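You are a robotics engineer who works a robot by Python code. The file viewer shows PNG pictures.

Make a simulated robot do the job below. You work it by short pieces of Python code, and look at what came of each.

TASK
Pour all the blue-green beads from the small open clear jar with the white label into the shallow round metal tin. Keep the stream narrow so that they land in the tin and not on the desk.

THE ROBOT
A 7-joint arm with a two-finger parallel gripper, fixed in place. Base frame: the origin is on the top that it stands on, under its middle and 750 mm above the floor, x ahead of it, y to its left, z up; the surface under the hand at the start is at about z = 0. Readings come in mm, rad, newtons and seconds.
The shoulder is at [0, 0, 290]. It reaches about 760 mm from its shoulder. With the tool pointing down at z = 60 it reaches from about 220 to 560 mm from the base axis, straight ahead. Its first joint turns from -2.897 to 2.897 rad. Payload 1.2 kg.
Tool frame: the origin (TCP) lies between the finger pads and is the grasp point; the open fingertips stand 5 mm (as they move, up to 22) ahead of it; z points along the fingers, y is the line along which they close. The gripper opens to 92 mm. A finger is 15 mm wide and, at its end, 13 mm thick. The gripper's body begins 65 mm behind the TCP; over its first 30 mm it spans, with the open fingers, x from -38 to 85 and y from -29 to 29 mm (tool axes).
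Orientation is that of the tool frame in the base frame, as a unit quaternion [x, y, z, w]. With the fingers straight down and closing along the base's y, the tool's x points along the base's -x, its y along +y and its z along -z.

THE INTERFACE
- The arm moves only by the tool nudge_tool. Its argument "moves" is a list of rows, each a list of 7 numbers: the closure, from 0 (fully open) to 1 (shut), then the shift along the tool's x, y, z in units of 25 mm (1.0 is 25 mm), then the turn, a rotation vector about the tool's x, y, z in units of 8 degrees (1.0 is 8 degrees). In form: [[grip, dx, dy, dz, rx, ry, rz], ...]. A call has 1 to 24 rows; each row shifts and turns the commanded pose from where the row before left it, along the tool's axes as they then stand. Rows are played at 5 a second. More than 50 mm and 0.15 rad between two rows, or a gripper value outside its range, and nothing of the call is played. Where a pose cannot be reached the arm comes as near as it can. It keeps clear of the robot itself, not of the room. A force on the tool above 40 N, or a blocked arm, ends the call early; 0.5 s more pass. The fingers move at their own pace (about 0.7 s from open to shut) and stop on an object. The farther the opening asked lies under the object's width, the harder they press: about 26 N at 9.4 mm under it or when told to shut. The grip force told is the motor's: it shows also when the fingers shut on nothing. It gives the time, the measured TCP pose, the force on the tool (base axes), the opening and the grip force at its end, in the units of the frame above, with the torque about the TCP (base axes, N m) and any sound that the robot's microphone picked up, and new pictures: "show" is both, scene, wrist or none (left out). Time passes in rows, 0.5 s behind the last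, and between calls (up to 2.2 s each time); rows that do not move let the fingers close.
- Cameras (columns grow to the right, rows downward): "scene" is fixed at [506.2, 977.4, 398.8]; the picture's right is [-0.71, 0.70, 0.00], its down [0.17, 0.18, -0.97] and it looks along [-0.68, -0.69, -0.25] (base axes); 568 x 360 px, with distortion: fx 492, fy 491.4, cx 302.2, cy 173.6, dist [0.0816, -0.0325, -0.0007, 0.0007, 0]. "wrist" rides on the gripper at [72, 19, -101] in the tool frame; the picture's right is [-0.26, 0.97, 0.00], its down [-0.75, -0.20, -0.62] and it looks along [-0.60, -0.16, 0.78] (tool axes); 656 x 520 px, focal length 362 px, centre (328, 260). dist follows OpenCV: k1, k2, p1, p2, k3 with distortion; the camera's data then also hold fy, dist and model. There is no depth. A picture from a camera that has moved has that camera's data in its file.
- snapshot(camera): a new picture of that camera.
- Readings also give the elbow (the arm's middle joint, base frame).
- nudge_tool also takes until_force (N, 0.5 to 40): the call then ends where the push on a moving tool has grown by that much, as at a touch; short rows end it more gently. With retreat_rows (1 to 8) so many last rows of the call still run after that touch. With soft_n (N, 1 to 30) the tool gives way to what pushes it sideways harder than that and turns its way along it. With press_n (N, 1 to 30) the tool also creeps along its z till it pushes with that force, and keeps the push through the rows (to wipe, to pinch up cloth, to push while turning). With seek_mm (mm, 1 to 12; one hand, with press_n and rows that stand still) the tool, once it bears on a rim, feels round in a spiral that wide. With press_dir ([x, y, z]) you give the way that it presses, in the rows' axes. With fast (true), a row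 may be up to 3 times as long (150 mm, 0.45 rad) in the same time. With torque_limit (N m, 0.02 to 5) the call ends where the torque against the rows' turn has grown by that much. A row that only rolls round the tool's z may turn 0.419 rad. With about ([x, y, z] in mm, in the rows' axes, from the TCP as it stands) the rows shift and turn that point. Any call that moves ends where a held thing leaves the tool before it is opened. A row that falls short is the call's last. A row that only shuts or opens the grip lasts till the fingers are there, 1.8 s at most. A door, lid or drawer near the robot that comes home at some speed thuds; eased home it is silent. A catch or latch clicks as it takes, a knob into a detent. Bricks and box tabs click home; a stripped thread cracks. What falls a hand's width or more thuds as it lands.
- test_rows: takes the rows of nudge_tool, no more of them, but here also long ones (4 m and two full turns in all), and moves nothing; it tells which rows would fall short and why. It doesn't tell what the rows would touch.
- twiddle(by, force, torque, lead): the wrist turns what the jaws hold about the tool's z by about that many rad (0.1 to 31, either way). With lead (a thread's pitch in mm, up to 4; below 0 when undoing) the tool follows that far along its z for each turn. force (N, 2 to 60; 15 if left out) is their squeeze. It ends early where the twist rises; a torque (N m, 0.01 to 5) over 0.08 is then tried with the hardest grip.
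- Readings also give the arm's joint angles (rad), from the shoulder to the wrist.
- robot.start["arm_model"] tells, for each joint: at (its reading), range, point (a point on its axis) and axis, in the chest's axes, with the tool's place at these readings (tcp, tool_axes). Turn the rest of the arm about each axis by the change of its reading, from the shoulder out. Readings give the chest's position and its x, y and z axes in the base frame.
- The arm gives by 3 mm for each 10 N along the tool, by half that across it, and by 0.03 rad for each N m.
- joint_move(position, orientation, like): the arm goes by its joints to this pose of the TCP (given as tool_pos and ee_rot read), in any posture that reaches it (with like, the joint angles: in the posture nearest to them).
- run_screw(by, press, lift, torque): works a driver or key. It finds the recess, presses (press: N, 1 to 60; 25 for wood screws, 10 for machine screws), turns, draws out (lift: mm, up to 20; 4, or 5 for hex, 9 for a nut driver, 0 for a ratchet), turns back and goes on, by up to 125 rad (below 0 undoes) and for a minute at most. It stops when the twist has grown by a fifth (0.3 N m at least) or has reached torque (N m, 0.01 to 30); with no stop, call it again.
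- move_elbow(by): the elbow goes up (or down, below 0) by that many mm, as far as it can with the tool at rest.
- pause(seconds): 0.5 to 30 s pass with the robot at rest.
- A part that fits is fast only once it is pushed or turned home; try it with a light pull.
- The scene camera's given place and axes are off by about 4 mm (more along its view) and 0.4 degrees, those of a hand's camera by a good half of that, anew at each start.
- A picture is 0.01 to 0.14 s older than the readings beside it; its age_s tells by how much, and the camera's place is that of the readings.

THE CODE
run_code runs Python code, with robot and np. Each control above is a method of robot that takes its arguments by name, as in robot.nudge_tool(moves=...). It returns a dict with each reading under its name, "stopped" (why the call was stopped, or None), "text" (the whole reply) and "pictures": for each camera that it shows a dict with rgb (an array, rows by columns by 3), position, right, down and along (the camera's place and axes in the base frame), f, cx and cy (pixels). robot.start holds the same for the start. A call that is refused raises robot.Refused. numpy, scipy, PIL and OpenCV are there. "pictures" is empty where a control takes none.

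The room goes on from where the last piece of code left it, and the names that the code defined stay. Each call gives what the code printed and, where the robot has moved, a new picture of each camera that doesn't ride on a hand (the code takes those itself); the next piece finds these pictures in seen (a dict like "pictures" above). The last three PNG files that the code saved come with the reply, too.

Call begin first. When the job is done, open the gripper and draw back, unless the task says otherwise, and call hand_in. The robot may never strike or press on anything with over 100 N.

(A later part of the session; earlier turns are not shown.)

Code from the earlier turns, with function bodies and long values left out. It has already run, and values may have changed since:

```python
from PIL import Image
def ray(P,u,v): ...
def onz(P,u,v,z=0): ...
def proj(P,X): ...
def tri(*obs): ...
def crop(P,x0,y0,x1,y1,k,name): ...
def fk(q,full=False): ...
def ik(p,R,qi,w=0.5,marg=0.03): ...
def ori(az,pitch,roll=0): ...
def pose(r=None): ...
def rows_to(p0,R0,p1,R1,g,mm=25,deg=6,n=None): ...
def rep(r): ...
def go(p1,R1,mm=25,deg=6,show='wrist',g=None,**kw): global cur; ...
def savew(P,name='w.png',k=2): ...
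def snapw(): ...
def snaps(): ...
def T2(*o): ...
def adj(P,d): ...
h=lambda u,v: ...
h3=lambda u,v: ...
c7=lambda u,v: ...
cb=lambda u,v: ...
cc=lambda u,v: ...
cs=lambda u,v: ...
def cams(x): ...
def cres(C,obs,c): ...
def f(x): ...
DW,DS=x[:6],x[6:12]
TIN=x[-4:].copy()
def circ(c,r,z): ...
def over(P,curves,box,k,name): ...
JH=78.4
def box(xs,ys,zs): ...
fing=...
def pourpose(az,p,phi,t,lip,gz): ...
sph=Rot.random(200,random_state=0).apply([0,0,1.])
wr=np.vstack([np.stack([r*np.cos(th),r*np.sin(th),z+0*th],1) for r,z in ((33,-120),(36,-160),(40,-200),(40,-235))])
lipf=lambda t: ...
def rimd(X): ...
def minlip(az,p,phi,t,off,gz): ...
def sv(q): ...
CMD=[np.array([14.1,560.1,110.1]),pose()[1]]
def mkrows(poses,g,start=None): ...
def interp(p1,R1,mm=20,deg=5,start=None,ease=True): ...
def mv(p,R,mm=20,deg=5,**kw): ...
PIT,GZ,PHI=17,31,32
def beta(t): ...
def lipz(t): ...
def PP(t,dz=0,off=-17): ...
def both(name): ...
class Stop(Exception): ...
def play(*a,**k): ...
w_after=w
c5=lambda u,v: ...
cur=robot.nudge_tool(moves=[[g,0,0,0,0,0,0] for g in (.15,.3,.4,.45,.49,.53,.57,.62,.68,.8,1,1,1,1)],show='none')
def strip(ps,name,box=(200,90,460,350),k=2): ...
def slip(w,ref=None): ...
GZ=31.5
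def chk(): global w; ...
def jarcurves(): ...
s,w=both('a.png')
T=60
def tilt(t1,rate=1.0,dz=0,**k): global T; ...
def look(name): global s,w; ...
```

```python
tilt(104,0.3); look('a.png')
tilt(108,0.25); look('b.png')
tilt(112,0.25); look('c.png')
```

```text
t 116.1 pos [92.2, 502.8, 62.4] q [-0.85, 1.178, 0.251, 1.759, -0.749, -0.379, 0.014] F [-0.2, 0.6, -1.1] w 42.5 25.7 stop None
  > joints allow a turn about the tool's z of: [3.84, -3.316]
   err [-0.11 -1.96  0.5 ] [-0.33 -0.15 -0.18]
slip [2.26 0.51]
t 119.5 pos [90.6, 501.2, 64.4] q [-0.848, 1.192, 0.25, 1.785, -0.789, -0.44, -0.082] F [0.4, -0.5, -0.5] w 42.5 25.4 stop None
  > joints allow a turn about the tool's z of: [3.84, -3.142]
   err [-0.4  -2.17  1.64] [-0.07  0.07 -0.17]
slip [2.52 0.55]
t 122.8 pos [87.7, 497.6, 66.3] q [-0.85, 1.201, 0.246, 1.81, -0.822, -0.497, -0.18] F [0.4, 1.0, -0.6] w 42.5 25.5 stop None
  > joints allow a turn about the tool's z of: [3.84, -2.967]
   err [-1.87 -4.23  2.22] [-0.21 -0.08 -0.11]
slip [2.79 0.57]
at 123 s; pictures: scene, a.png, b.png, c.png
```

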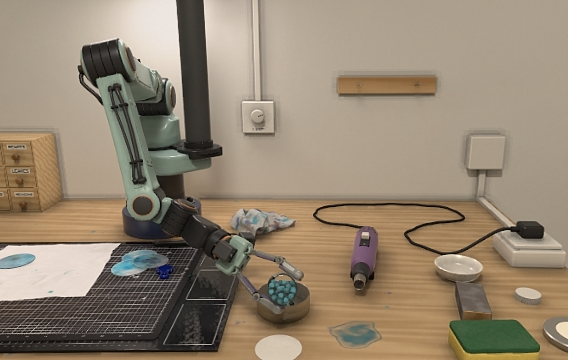

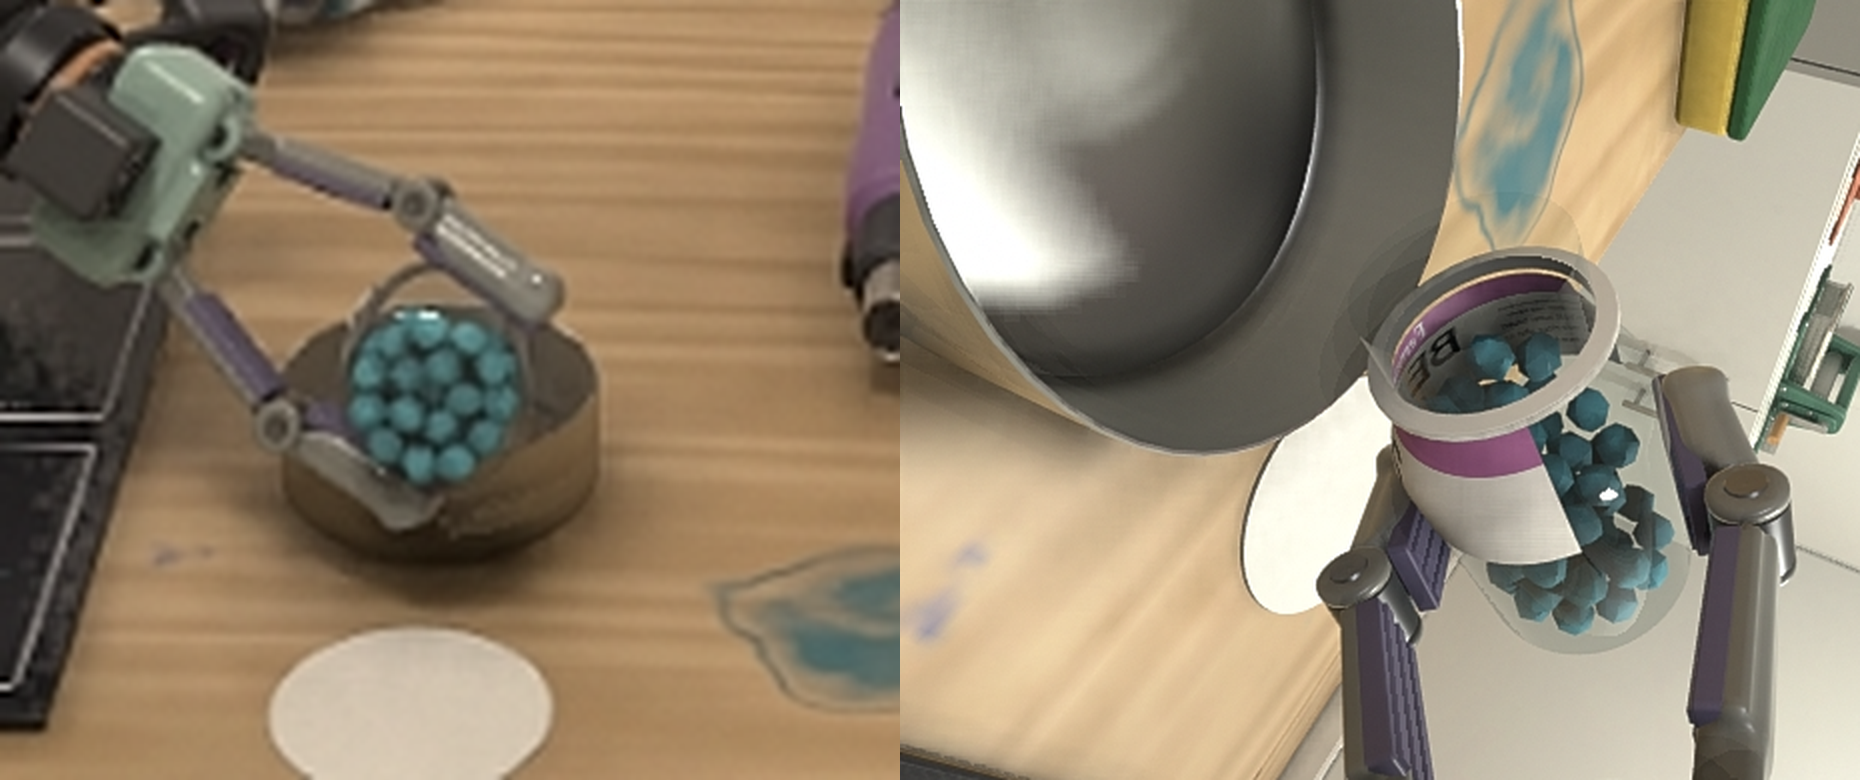

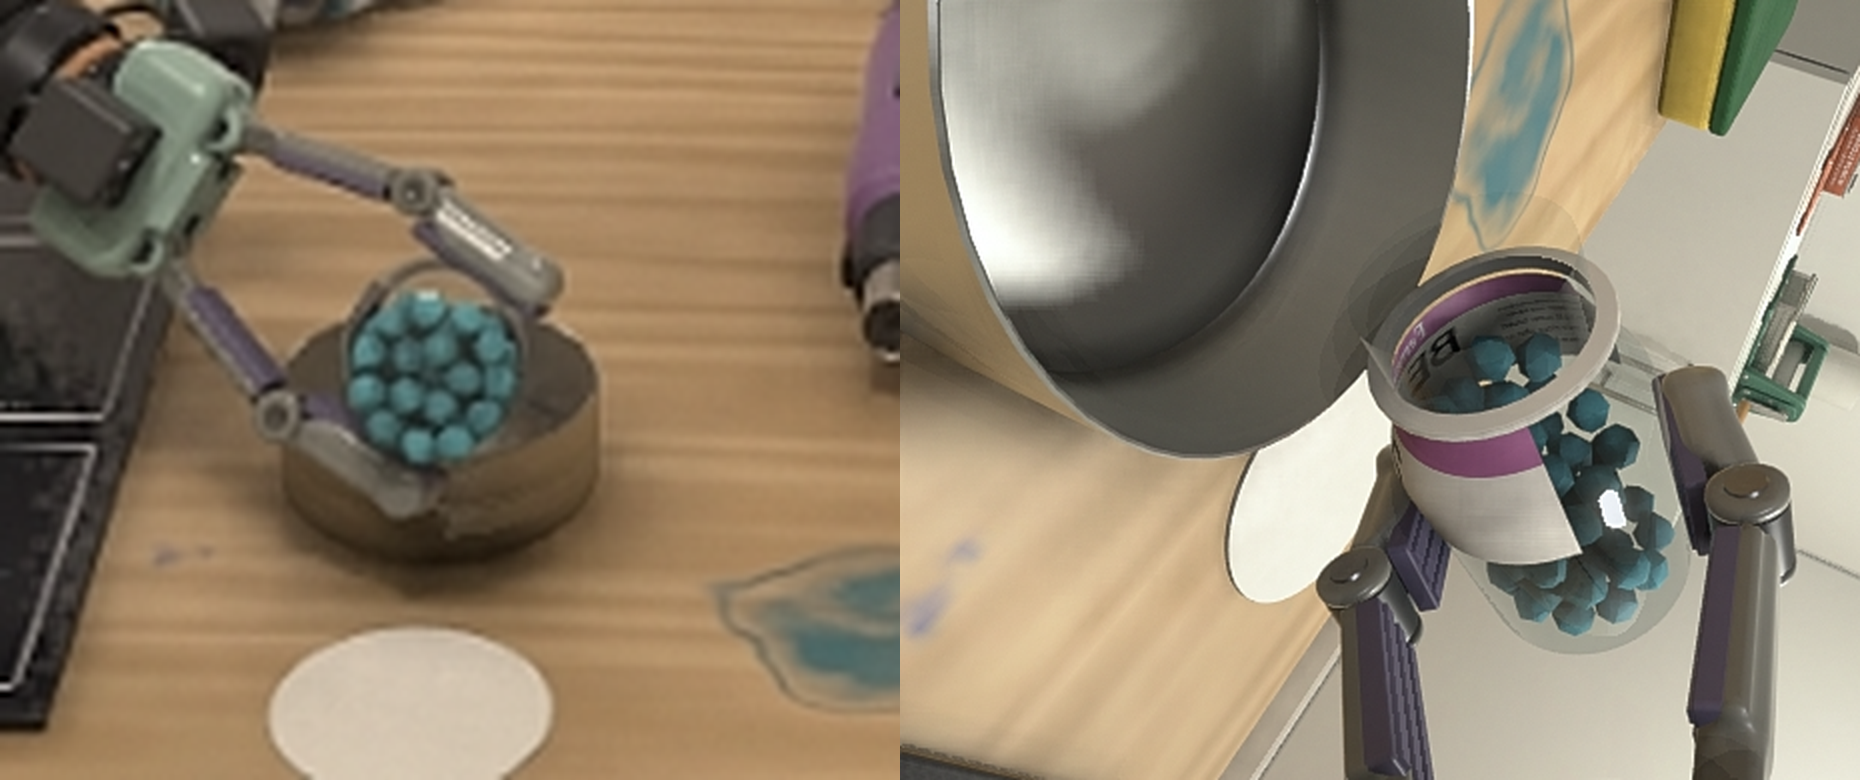

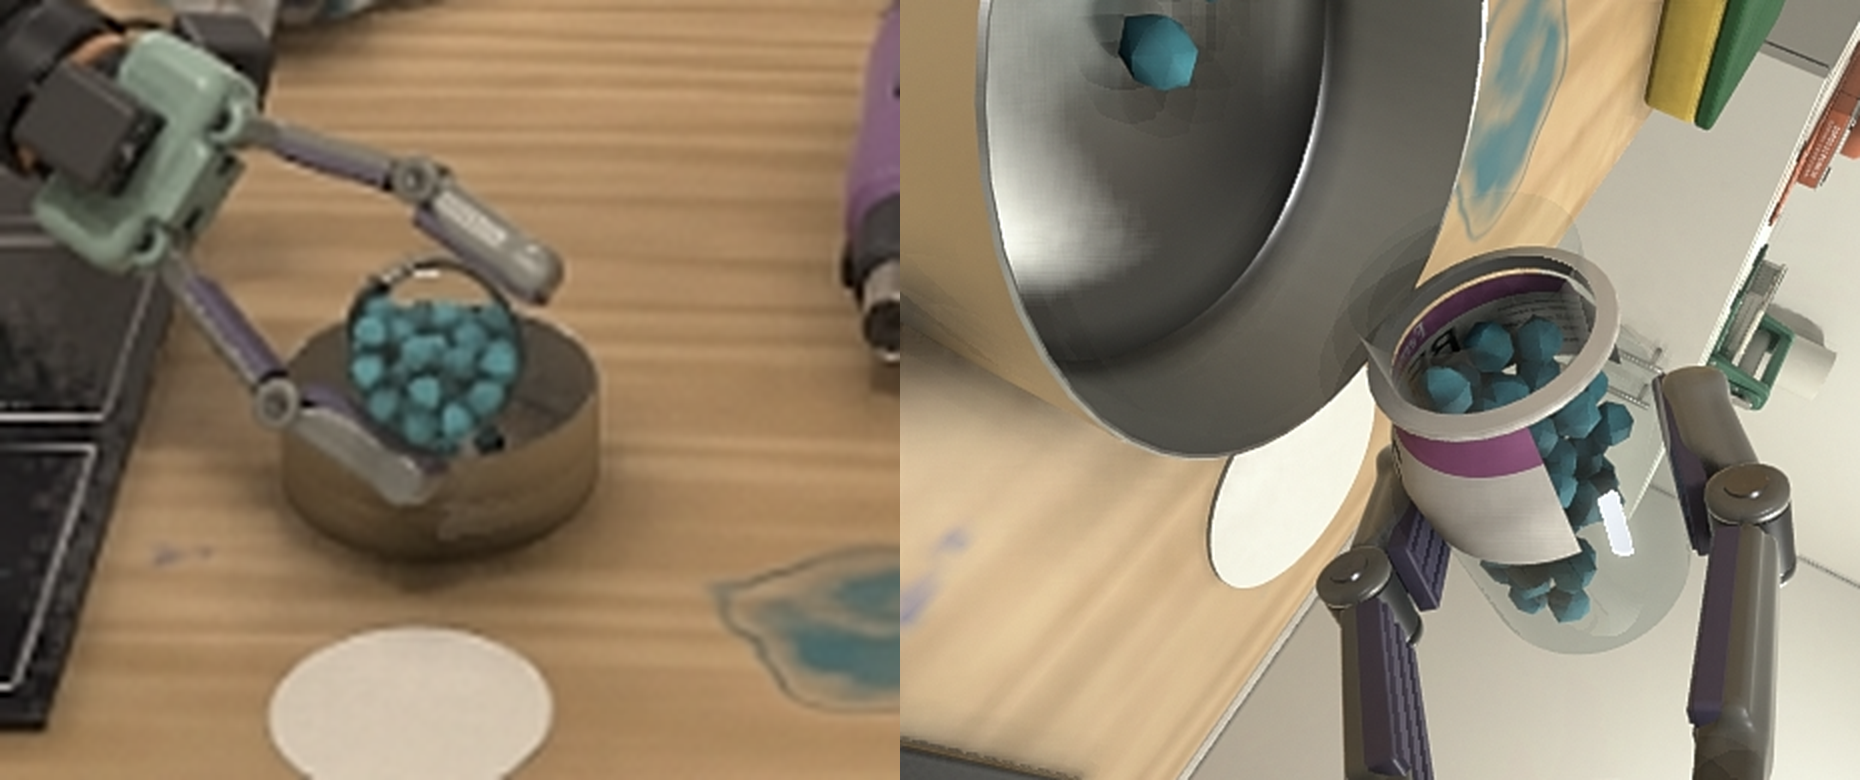

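```python
body=np.vstack([box([-38,0,30],[-30,30],[-65,-100]),np.array([79,21,-111])+21*sph])
def beta(t): return np.interp(t,[0,60,115,150,200],[185,227,227,241,241])
def phi(t): return np.interp(t,[0,115,150,165],[32,32,50,55])
def lipz(t): return np.interp(t,[0,30,50,60,70,80,90,100,110,120,130,140,150,160],[150,120,92,80,62,49,43,38,33,30,29,30,36,50])
def offs(t): return np.interp(t,[0,120,150],[-17,-17,-18])
def PP(t,dz=0): return pourpose(beta(t)-90+phi(t),PIT,phi(t),t,(offs(t),lipz(t)+dz),GZ)
q=np.array(cur['joint angles'])
for t in range(112,161,4):
    P,R,J=PP(t); F=fing@R.T+P;B=body@R.T+P; q,e=ik(P,R,q)
    print(t,P,'fing %.0f %.0f jar %.0f body %.0f %.0f wr %.0f'%(F[:,2].min(),rimd(F),rimd(J),B[:,2].min(),rimd(B),(wr@R.T+P)[:,2].min()),q,round(e,1),fk(q,True)[2][4][2].round())
def resync(k=0.7):
    CMD[0]=CMD[0]+k*(pose()[0]-CMD[0])
resync()
print(robot.test_rows(moves=mkrows([PP(t)[:2] for t in np.linspace(112,158,24)],1))['text'])
mv(*PP(112)[:2],0.6); look('a.png')
tilt(116,0.25); look('b.png')
```

```text
112 [ 89.57 501.83  63.88] fing 24 20 jar 7 body 49 29 wr 76 [-0.85  1.21  0.25  1.79 -0.82 -0.49 -0.17] 0.0 161.0
116 [ 87.74 500.4   65.24] fing 27 21 jar 8 body 47 28 wr 74 [-0.86  1.23  0.24  1.8  -0.86 -0.54 -0.27] 0.0 155.0
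120 [ 85.03 499.52  66.44] fing 29 21 jar 8 body 47 28 wr 74 [-0.87  1.23  0.23  1.82 -0.88 -0.57 -0.36] 0.0 154.0
124 [ 82.38 498.5   68.26] fing 33 22 jar 9 body 42 28 wr 74 [-0.88  1.23  0.22  1.84 -0.9  -0.61 -0.45] 0.0 153.0
128 [ 79.73 497.25  69.89] fing 36 23 jar 10 body 36 28 wr 73 [-0.89  1.23  0.22  1.85 -0.94 -0.65 -0.55] 0.0 149.0
132 [ 77.08 495.77  71.73] fing 40 24 jar 12 body 31 28 wr 72 [-0.9   1.25  0.21  1.86 -0.98 -0.69 -0.66] 0.0 145.0
136 [ 74.48 494.07  73.76] fing 44 26 jar 13 body 25 28 wr 71 [-0.91  1.26  0.21  1.87 -1.03 -0.73 -0.78] 0.0 139.0
140 [ 71.93 492.16  75.57] fing 48 27 jar 15 body 19 28 wr 68 [-0.91  1.29  0.2   1.88 -1.1  -0.77 -0.91] 0.0 131.0
144 [ 69.47 490.07  79.16] fing 54 31 jar 17 body 15 29 wr 68 [-0.91  1.31  0.2   1.89 -1.17 -0.79 -1.04] 0.0 124.0
148 [ 67.09 487.79  82.52] fing 59 34 jar 19 body 11 30 wr 66 [-0.91  1.34  0.21  1.89 -1.26 -0.81 -1.19] 0.0 115.0
152 [ 65.13 485.12  87.25] fing 65 39 jar 22 body 8 32 wr 65 [-0.9   1.38  0.22  1.89 -1.35 -0.83 -1.35] 0.0 105.0
156 [ 63.48 482.14  93.35] fing 72 45 jar 27 body 6 35 wr 61 [-0.88  1.42  0.26  1.9  -1.44 -0.83 -1.53] 0.0 94.0
160 [ 61.82 479.15  99.2 ] fing 79 52 jar 30 body 4 35 wr 56 [-0.78  1.5   0.39  1.91 -1.44 -0.78 -1.72] 0.0 83.0
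every row is in reach
t 125.0 pos [89.6, 501.4, 62.9] q [-0.852, 1.213, 0.248, 1.792, -0.82, -0.494, -0.178] F [0.4, 0.5, -1.0] w 42.5 25.5 stop None
  > joints allow a turn about the tool's z of: [3.84, -3.142]
   err [ 0.03 -0.43 -0.98] [-0.17 -0.16 -0.17]
slip [2.72 0.58]
t 128.3 pos [88.7, 498.8, 64.2] q [-0.853, 1.227, 0.244, 1.808, -0.86, -0.543, -0.272] F [0.9, 1.0, -0.3] w 42.5 25.5 stop None
  > joints allow a turn about the tool's z of: [4.014, -2.967]
   err [ 0.96 -1.6  -1.04] [-0.18  0.17 -0.42]
slip [3.05 0.62]
at 128 s; pictures: scene, a.png, b.png
```

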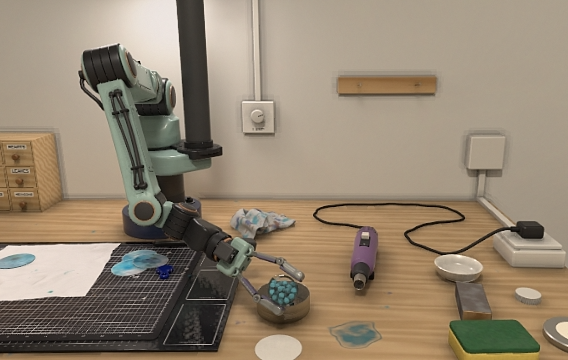

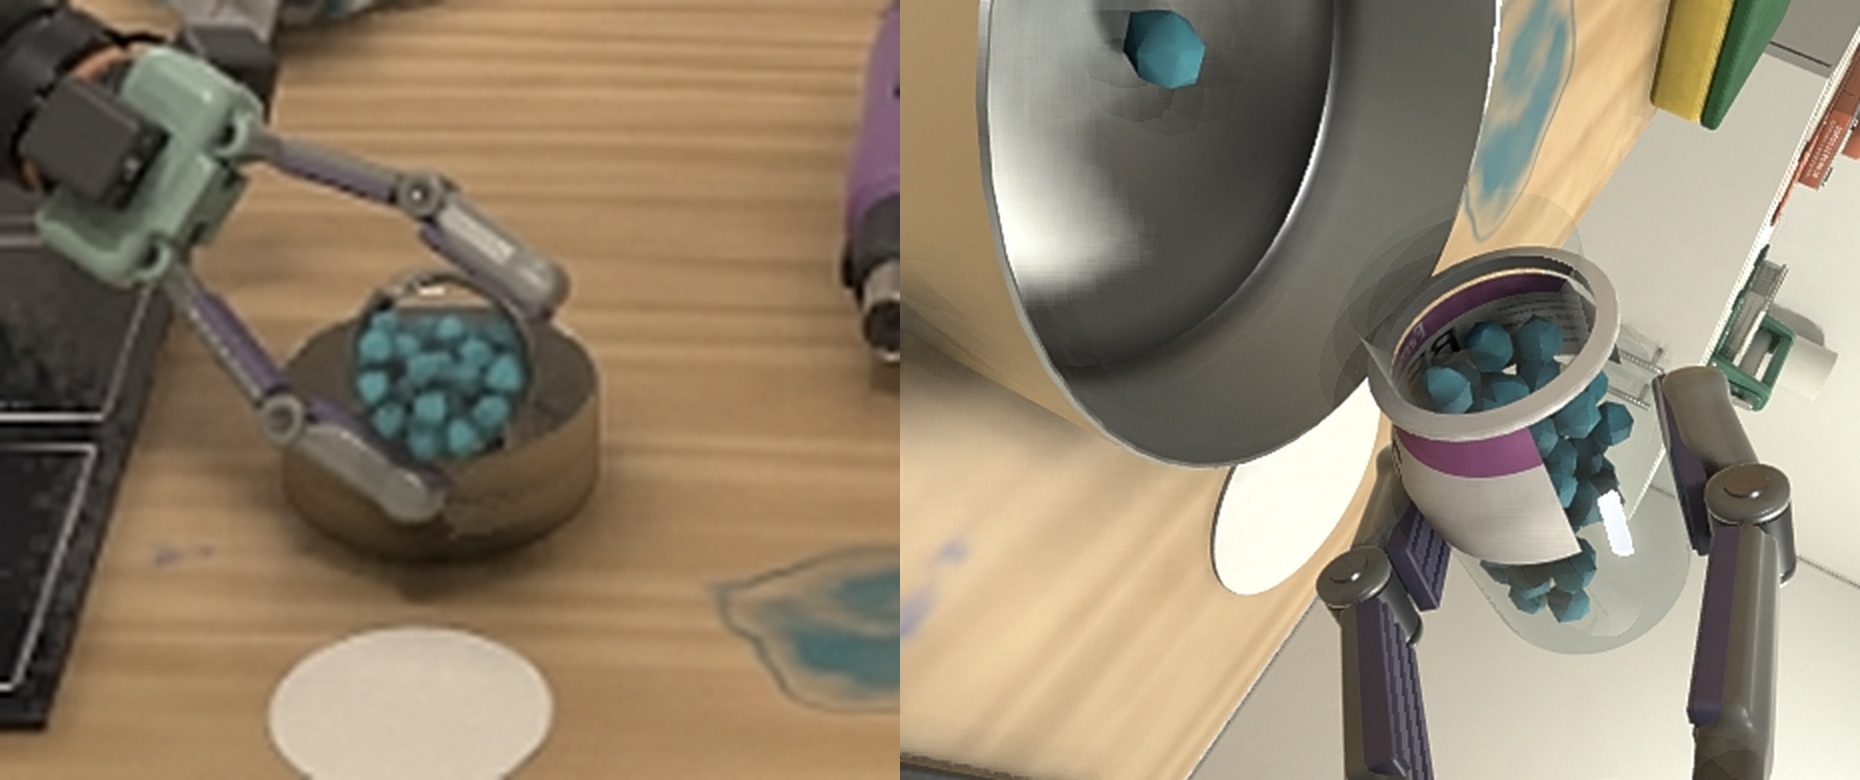

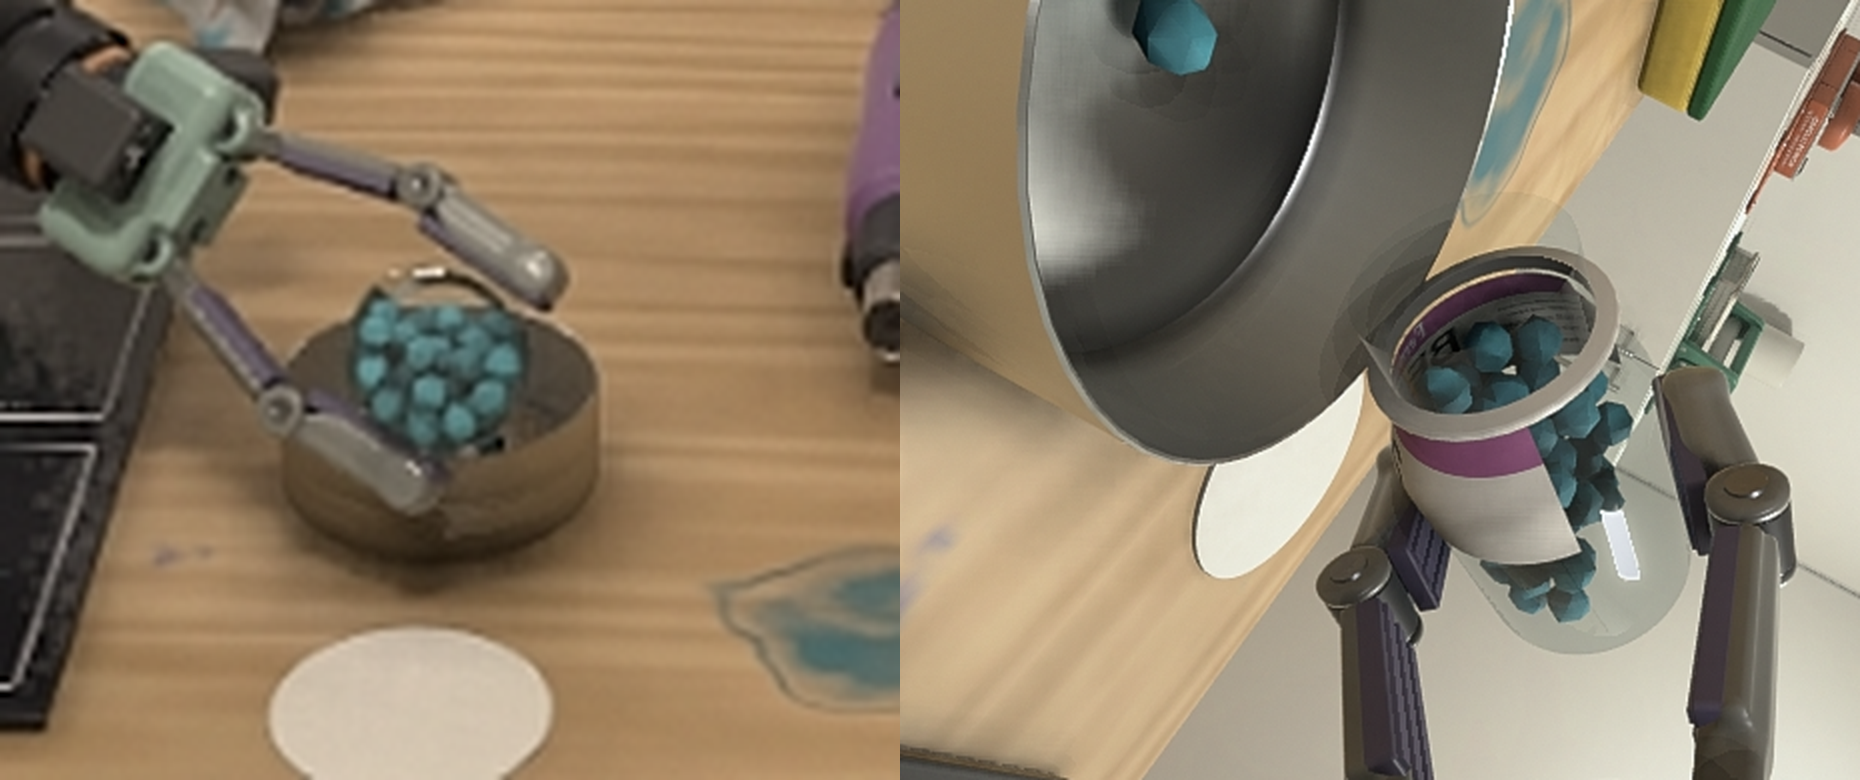

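```python
resync(0.5); tilt(120,0.25); look('a.png')
resync(0.5); tilt(124,0.25); look('b.png')
resync(0.5); tilt(128,0.25); look('c.png')
```

```text
t 131.7 pos [82.6, 501.4, 66.1] q [-0.867, 1.223, 0.239, 1.82, -0.873, -0.574, -0.353] F [0.1, 0.3, -0.4] w 42.5 24.9 stop None
  > joints allow a turn about the tool's z of: [4.014, -2.793]
   err [-2.43  1.88 -0.34] [-0.11  0.26 -0.07]
slip [3.56 0.55]
t 135.8 pos [82.5, 498.0, 68.5] q [-0.874, 1.225, 0.23, 1.847, -0.902, -0.616, -0.457] F [-0.1, 0.6, -0.4] w 42.5 24.9 stop None
  > joints allow a turn about the tool's z of: [4.189, -2.793]
   err [ 0.12 -0.5   0.24] [-0.13  0.08 -0.21]
slip [3.36 0.51]
t 140.0 pos [79.1, 495.6, 69.7] q [-0.885, 1.229, 0.225, 1.864, -0.927, -0.654, -0.552] F [-1.1, -0.8, -0.1] w 42.5 25.0 stop None
  > joints allow a turn about the tool's z of: [4.189, -2.618]
   err [-0.63 -1.65 -0.19] [-0.38  0.02 -0.2 ]
slip [3.97 0.53]
at 140 s; pictures: scene, a.png, b.png, c.png
```

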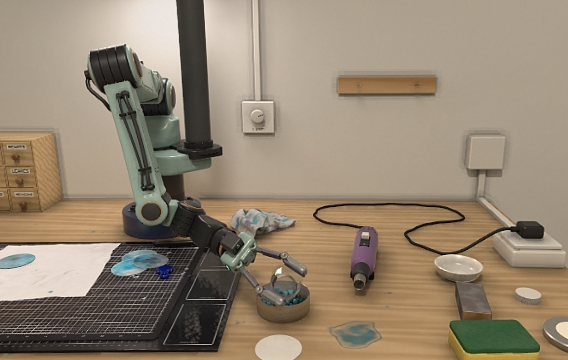

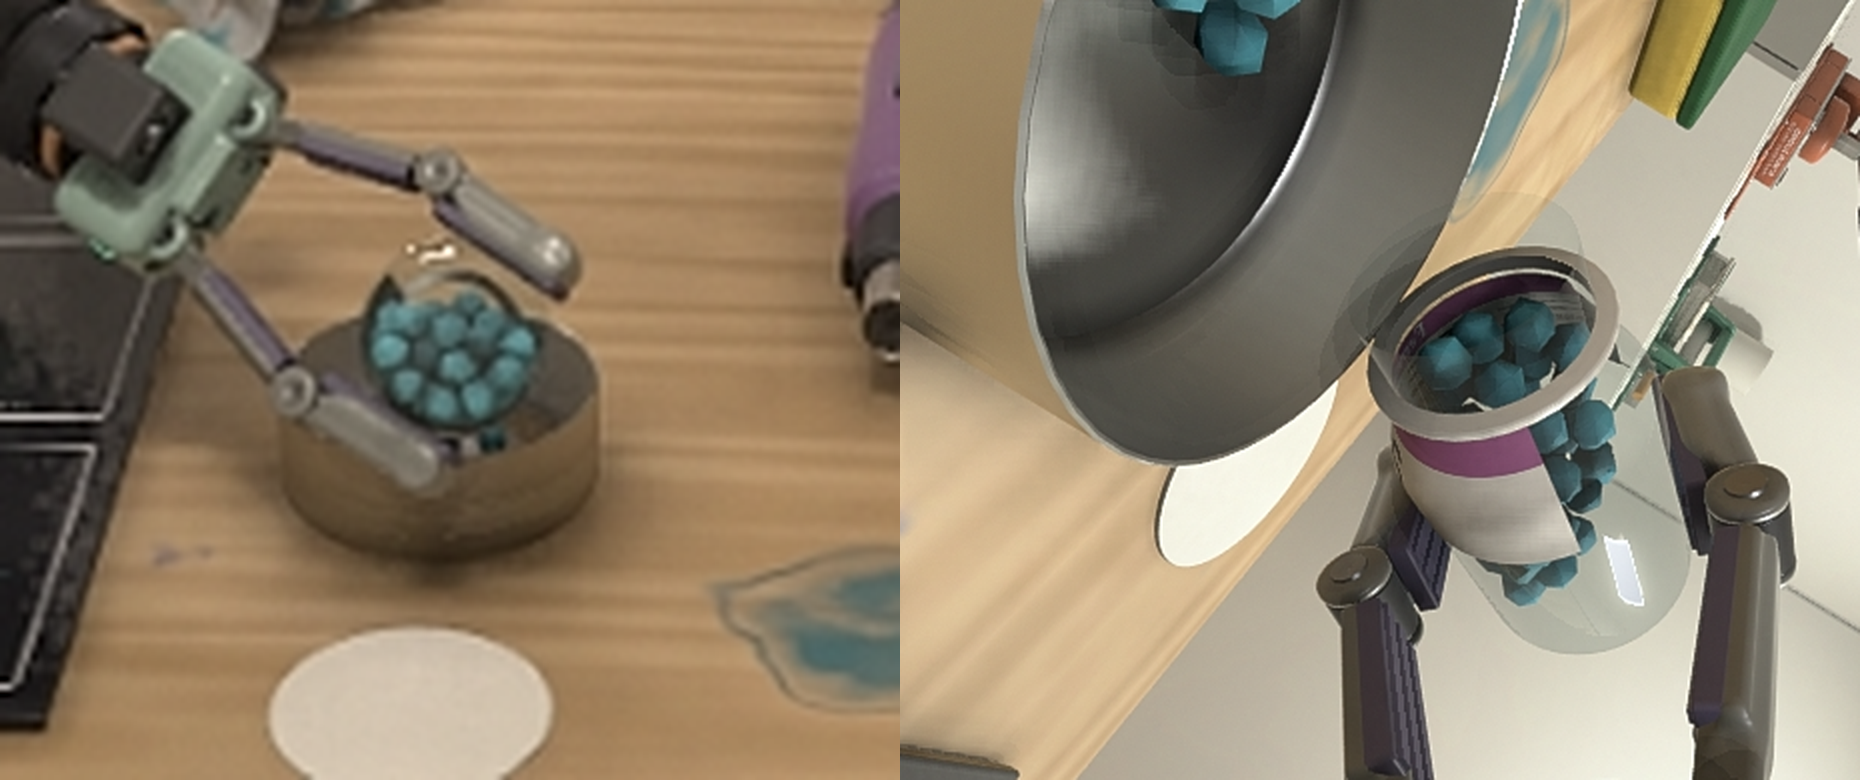

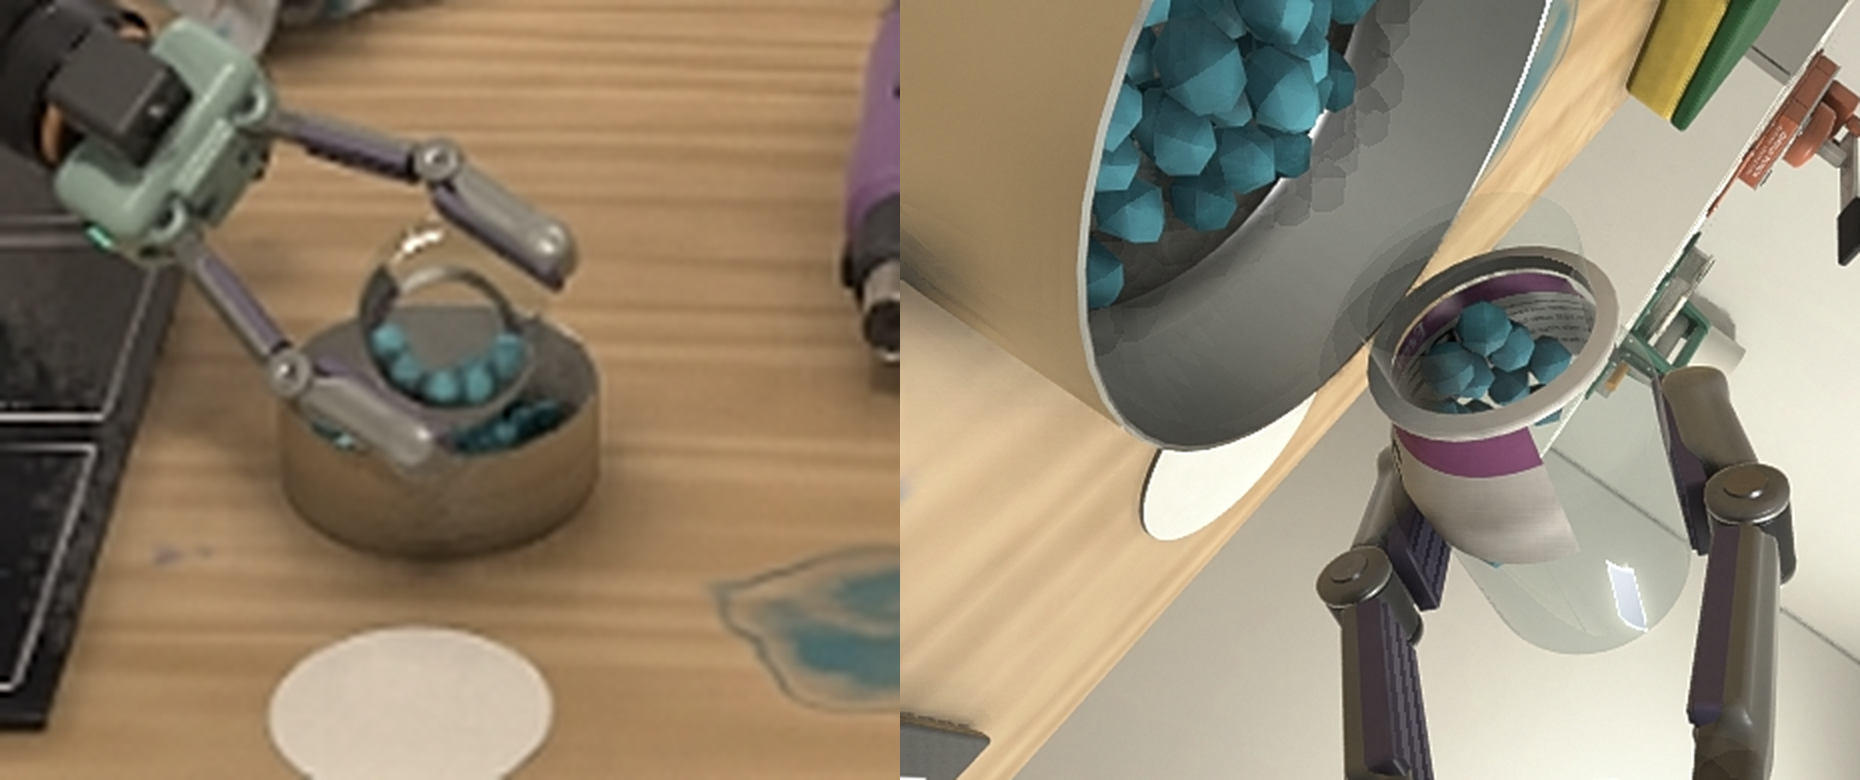

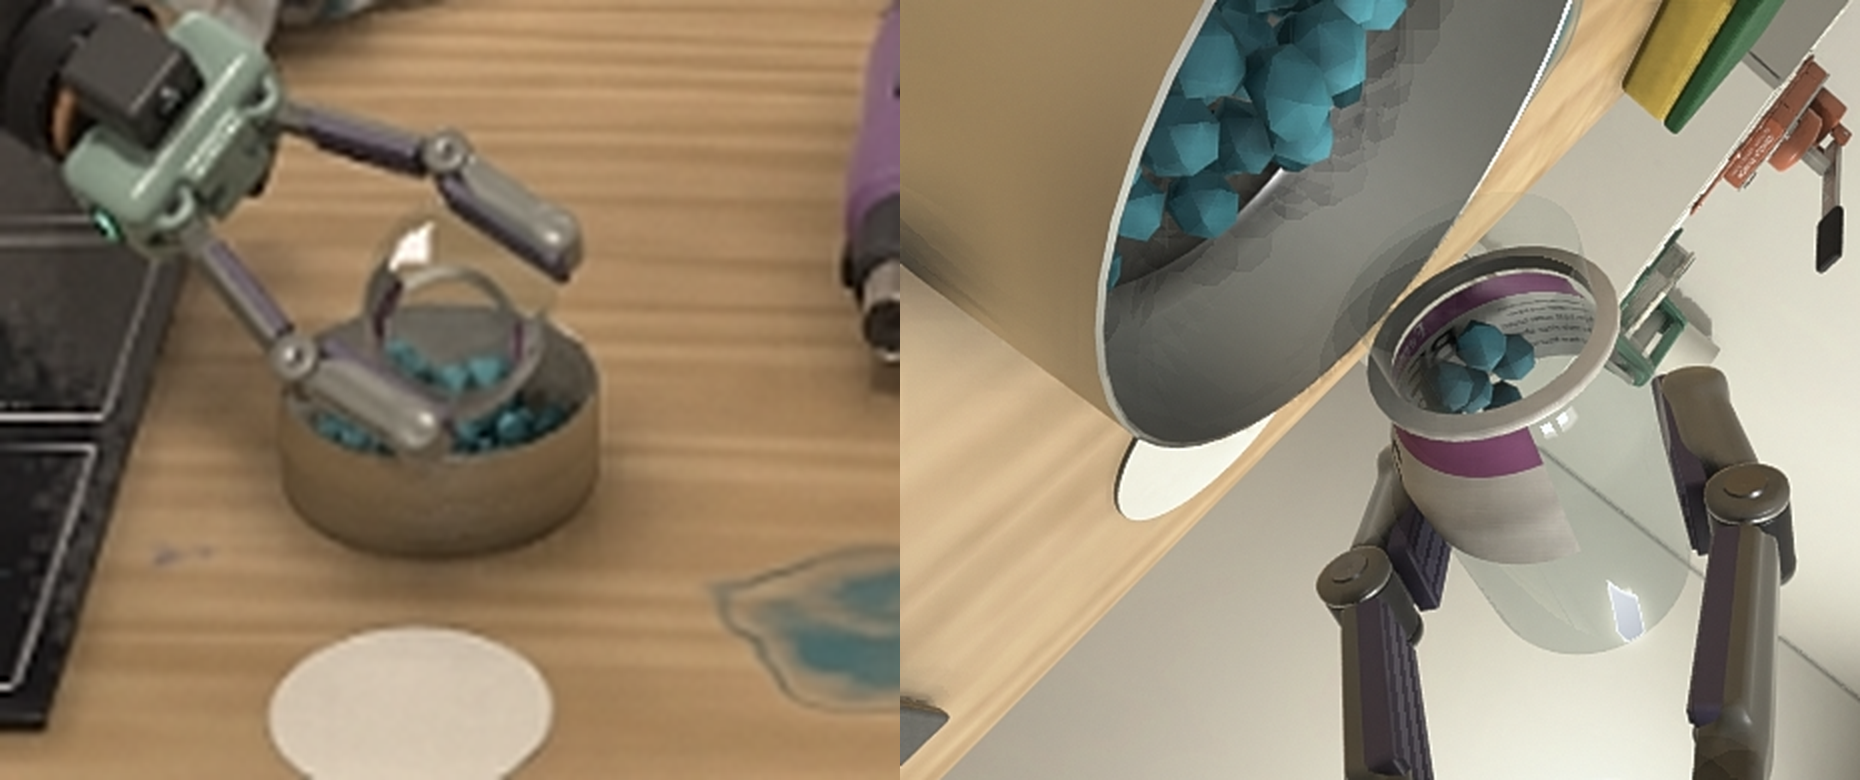

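```python
resync(0.5); tilt(133,0.3); look('a.png')
resync(0.5); tilt(138,0.3); look('b.png')
resync(0.5); tilt(142,0.3,dz=2); look('c.png')
```

```text
t 143.6 pos [75.6, 493.8, 71.7] q [-0.911, 1.241, 0.199, 1.876, -0.993, -0.717, -0.675] F [0.1, -0.8, -0.8] w 42.5 25.2 stop None
  > joints allow a turn about the tool's z of: [4.363, -2.443]
   err [-0.83 -1.56 -0.56] [-0.22  0.08 -0.39]
slip [4.3  0.58]
t 147.3 pos [74.1, 493.8, 74.9] q [-0.918, 1.269, 0.195, 1.876, -1.066, -0.756, -0.827] F [0.7, 0.6, -0.8] w 42.5 25.7 stop None
  > joints allow a turn about the tool's z of: [4.538, -2.269]
   err [0.9  0.66 0.21] [ 0.04  0.07 -0.25]
slip [4.66 0.53]
t 150.3 pos [70.7, 490.6, 78.0] q [-0.92, 1.286, 0.194, 1.894, -1.138, -0.789, -0.962] F [0.0, -0.7, -0.5] w 42.5 25.7 stop None
  > joints allow a turn about the tool's z of: [4.538, -2.269]
   err [ 0.01 -0.54 -1.39] [-0.18  0.12 -0.37]
slip [5.7  0.39]
at 150 s; pictures: scene, a.png, b.png, c.png
```

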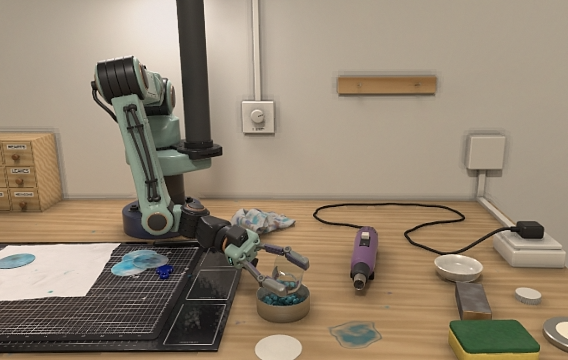

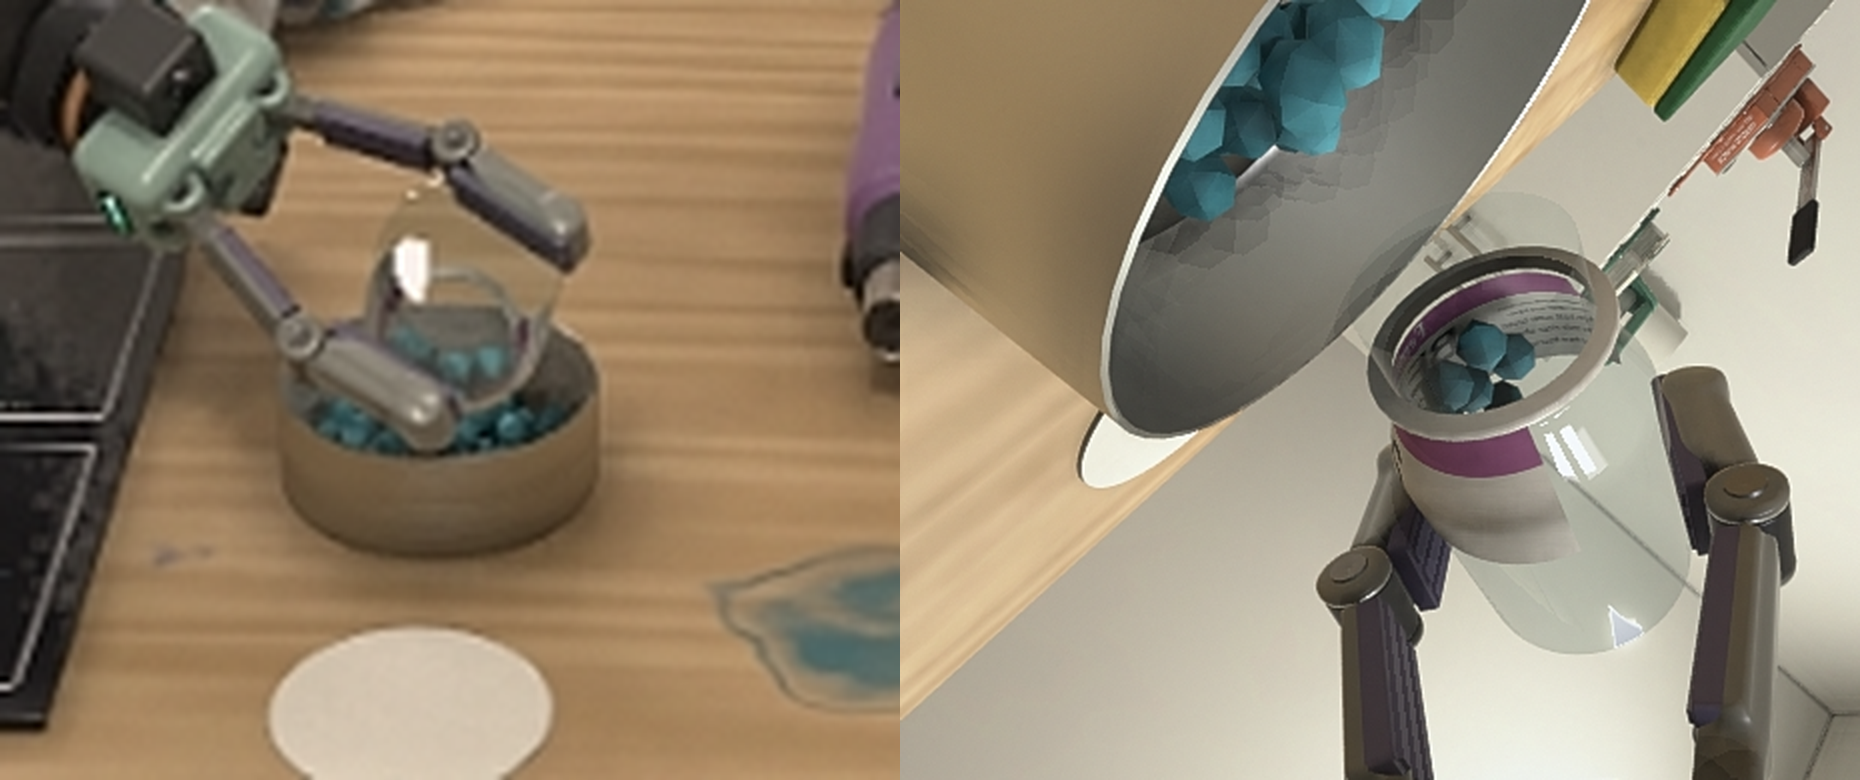

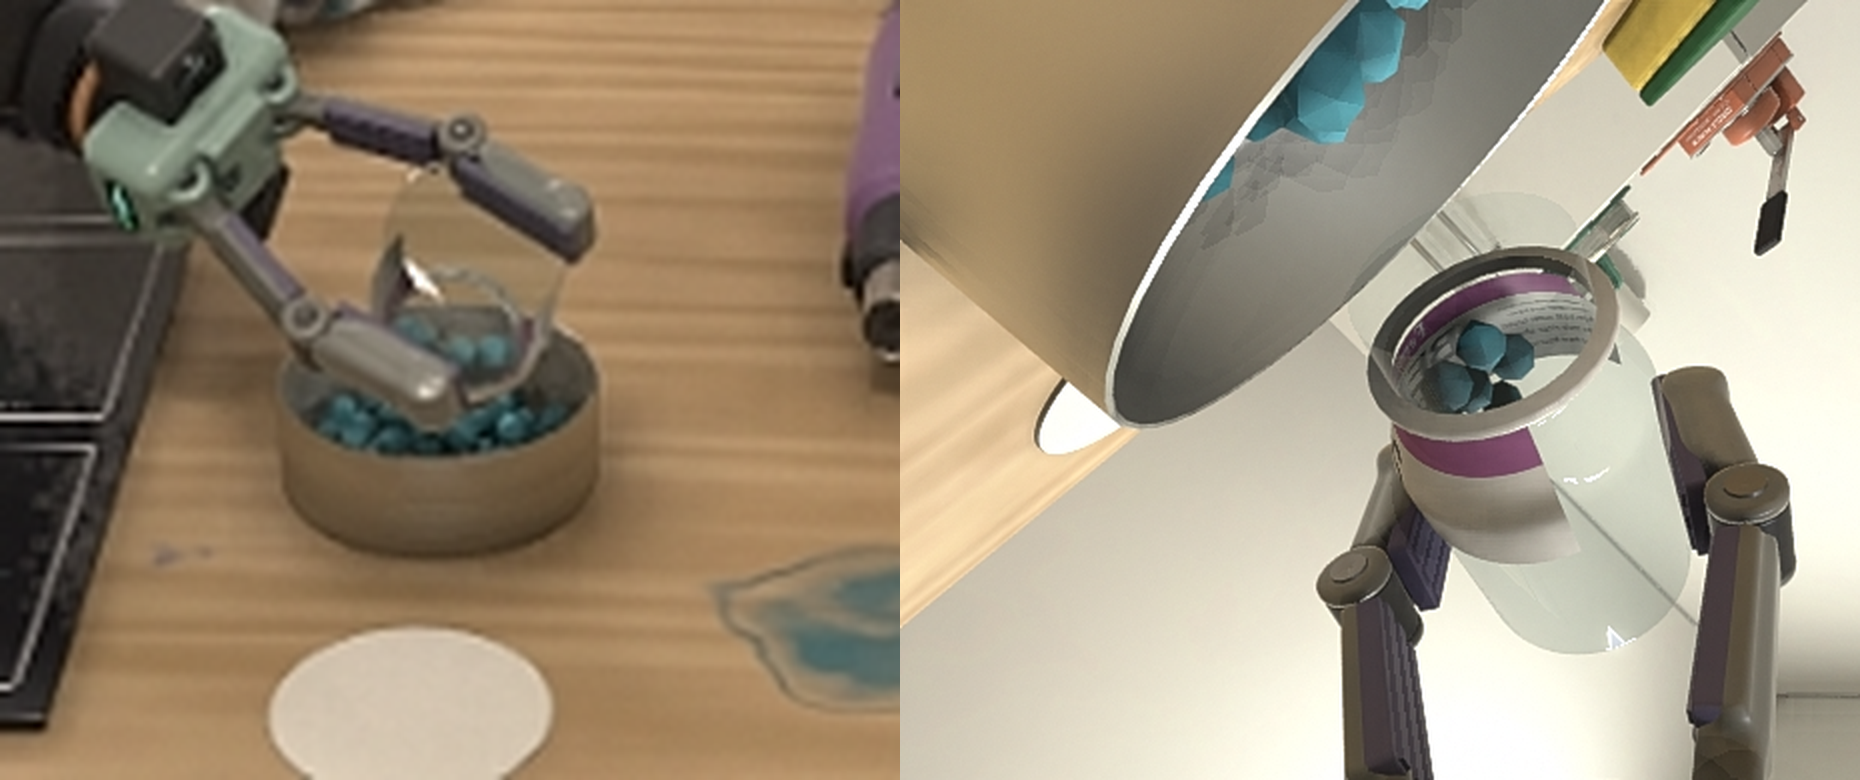

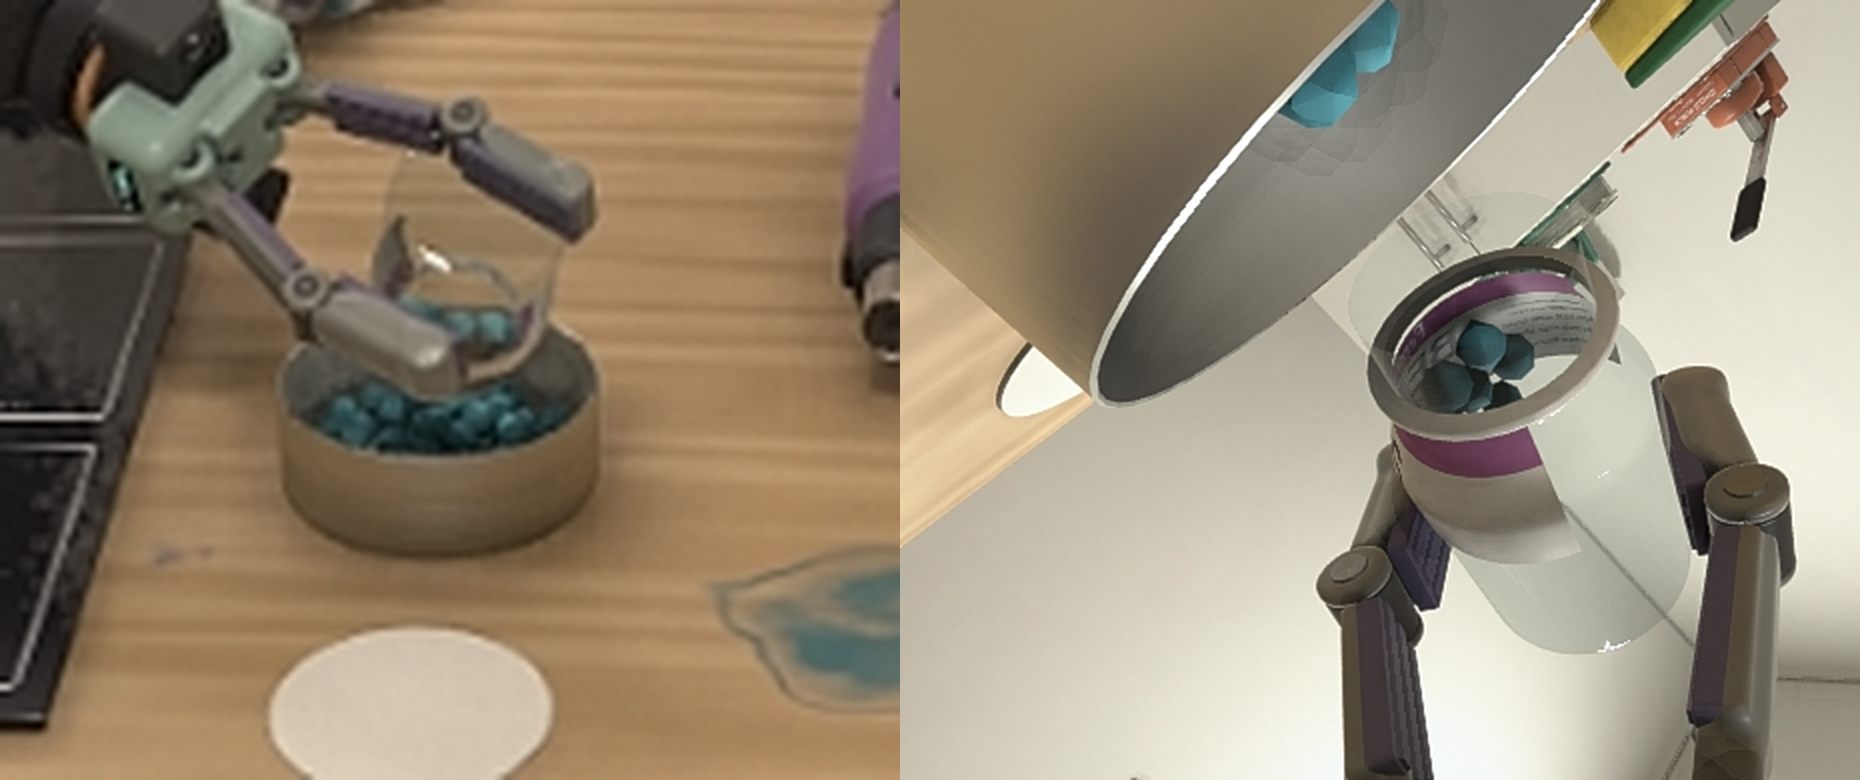

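```python
resync(0.5); tilt(146,0.3,dz=2,until_force=5); look('a.png'); p,R=pose(); print('cam',R@[79,21,-111]+p)
resync(0.5); tilt(150,0.3,dz=2,until_force=5); look('b.png'); p,R=pose(); print('cam',R@[79,21,-111]+p)
```

```text
t 153.2 pos [68.5, 489.5, 83.6] q [-0.92, 1.309, 0.195, 1.899, -1.213, -0.812, -1.1] F [0.7, 0.5, 0.9] w 42.5 25.1 stop None
  > joints allow a turn about the tool's z of: [4.712, -1.92]
   err [0.23 0.55 0.73] [-0.31  0.09 -0.22]
slip [8.77 0.04]
cam [ 39.71 362.95  37.13]
t 156.3 pos [65.3, 486.2, 85.2] q [-0.831, 1.374, 0.309, 1.909, -1.223, -0.778, -1.297] F [0.4, -0.5, 0.3] w 42.5 25.4 stop None
  > joints allow a turn about the tool's z of: [4.712, -1.745]
   err [-0.65 -0.39 -0.92] [-0.4   0.12 -0.16]
slip [9.96 0.15]
cam [ 38.9  362.16  31.16]
at 156 s; pictures: scene, a.png, b.png
```

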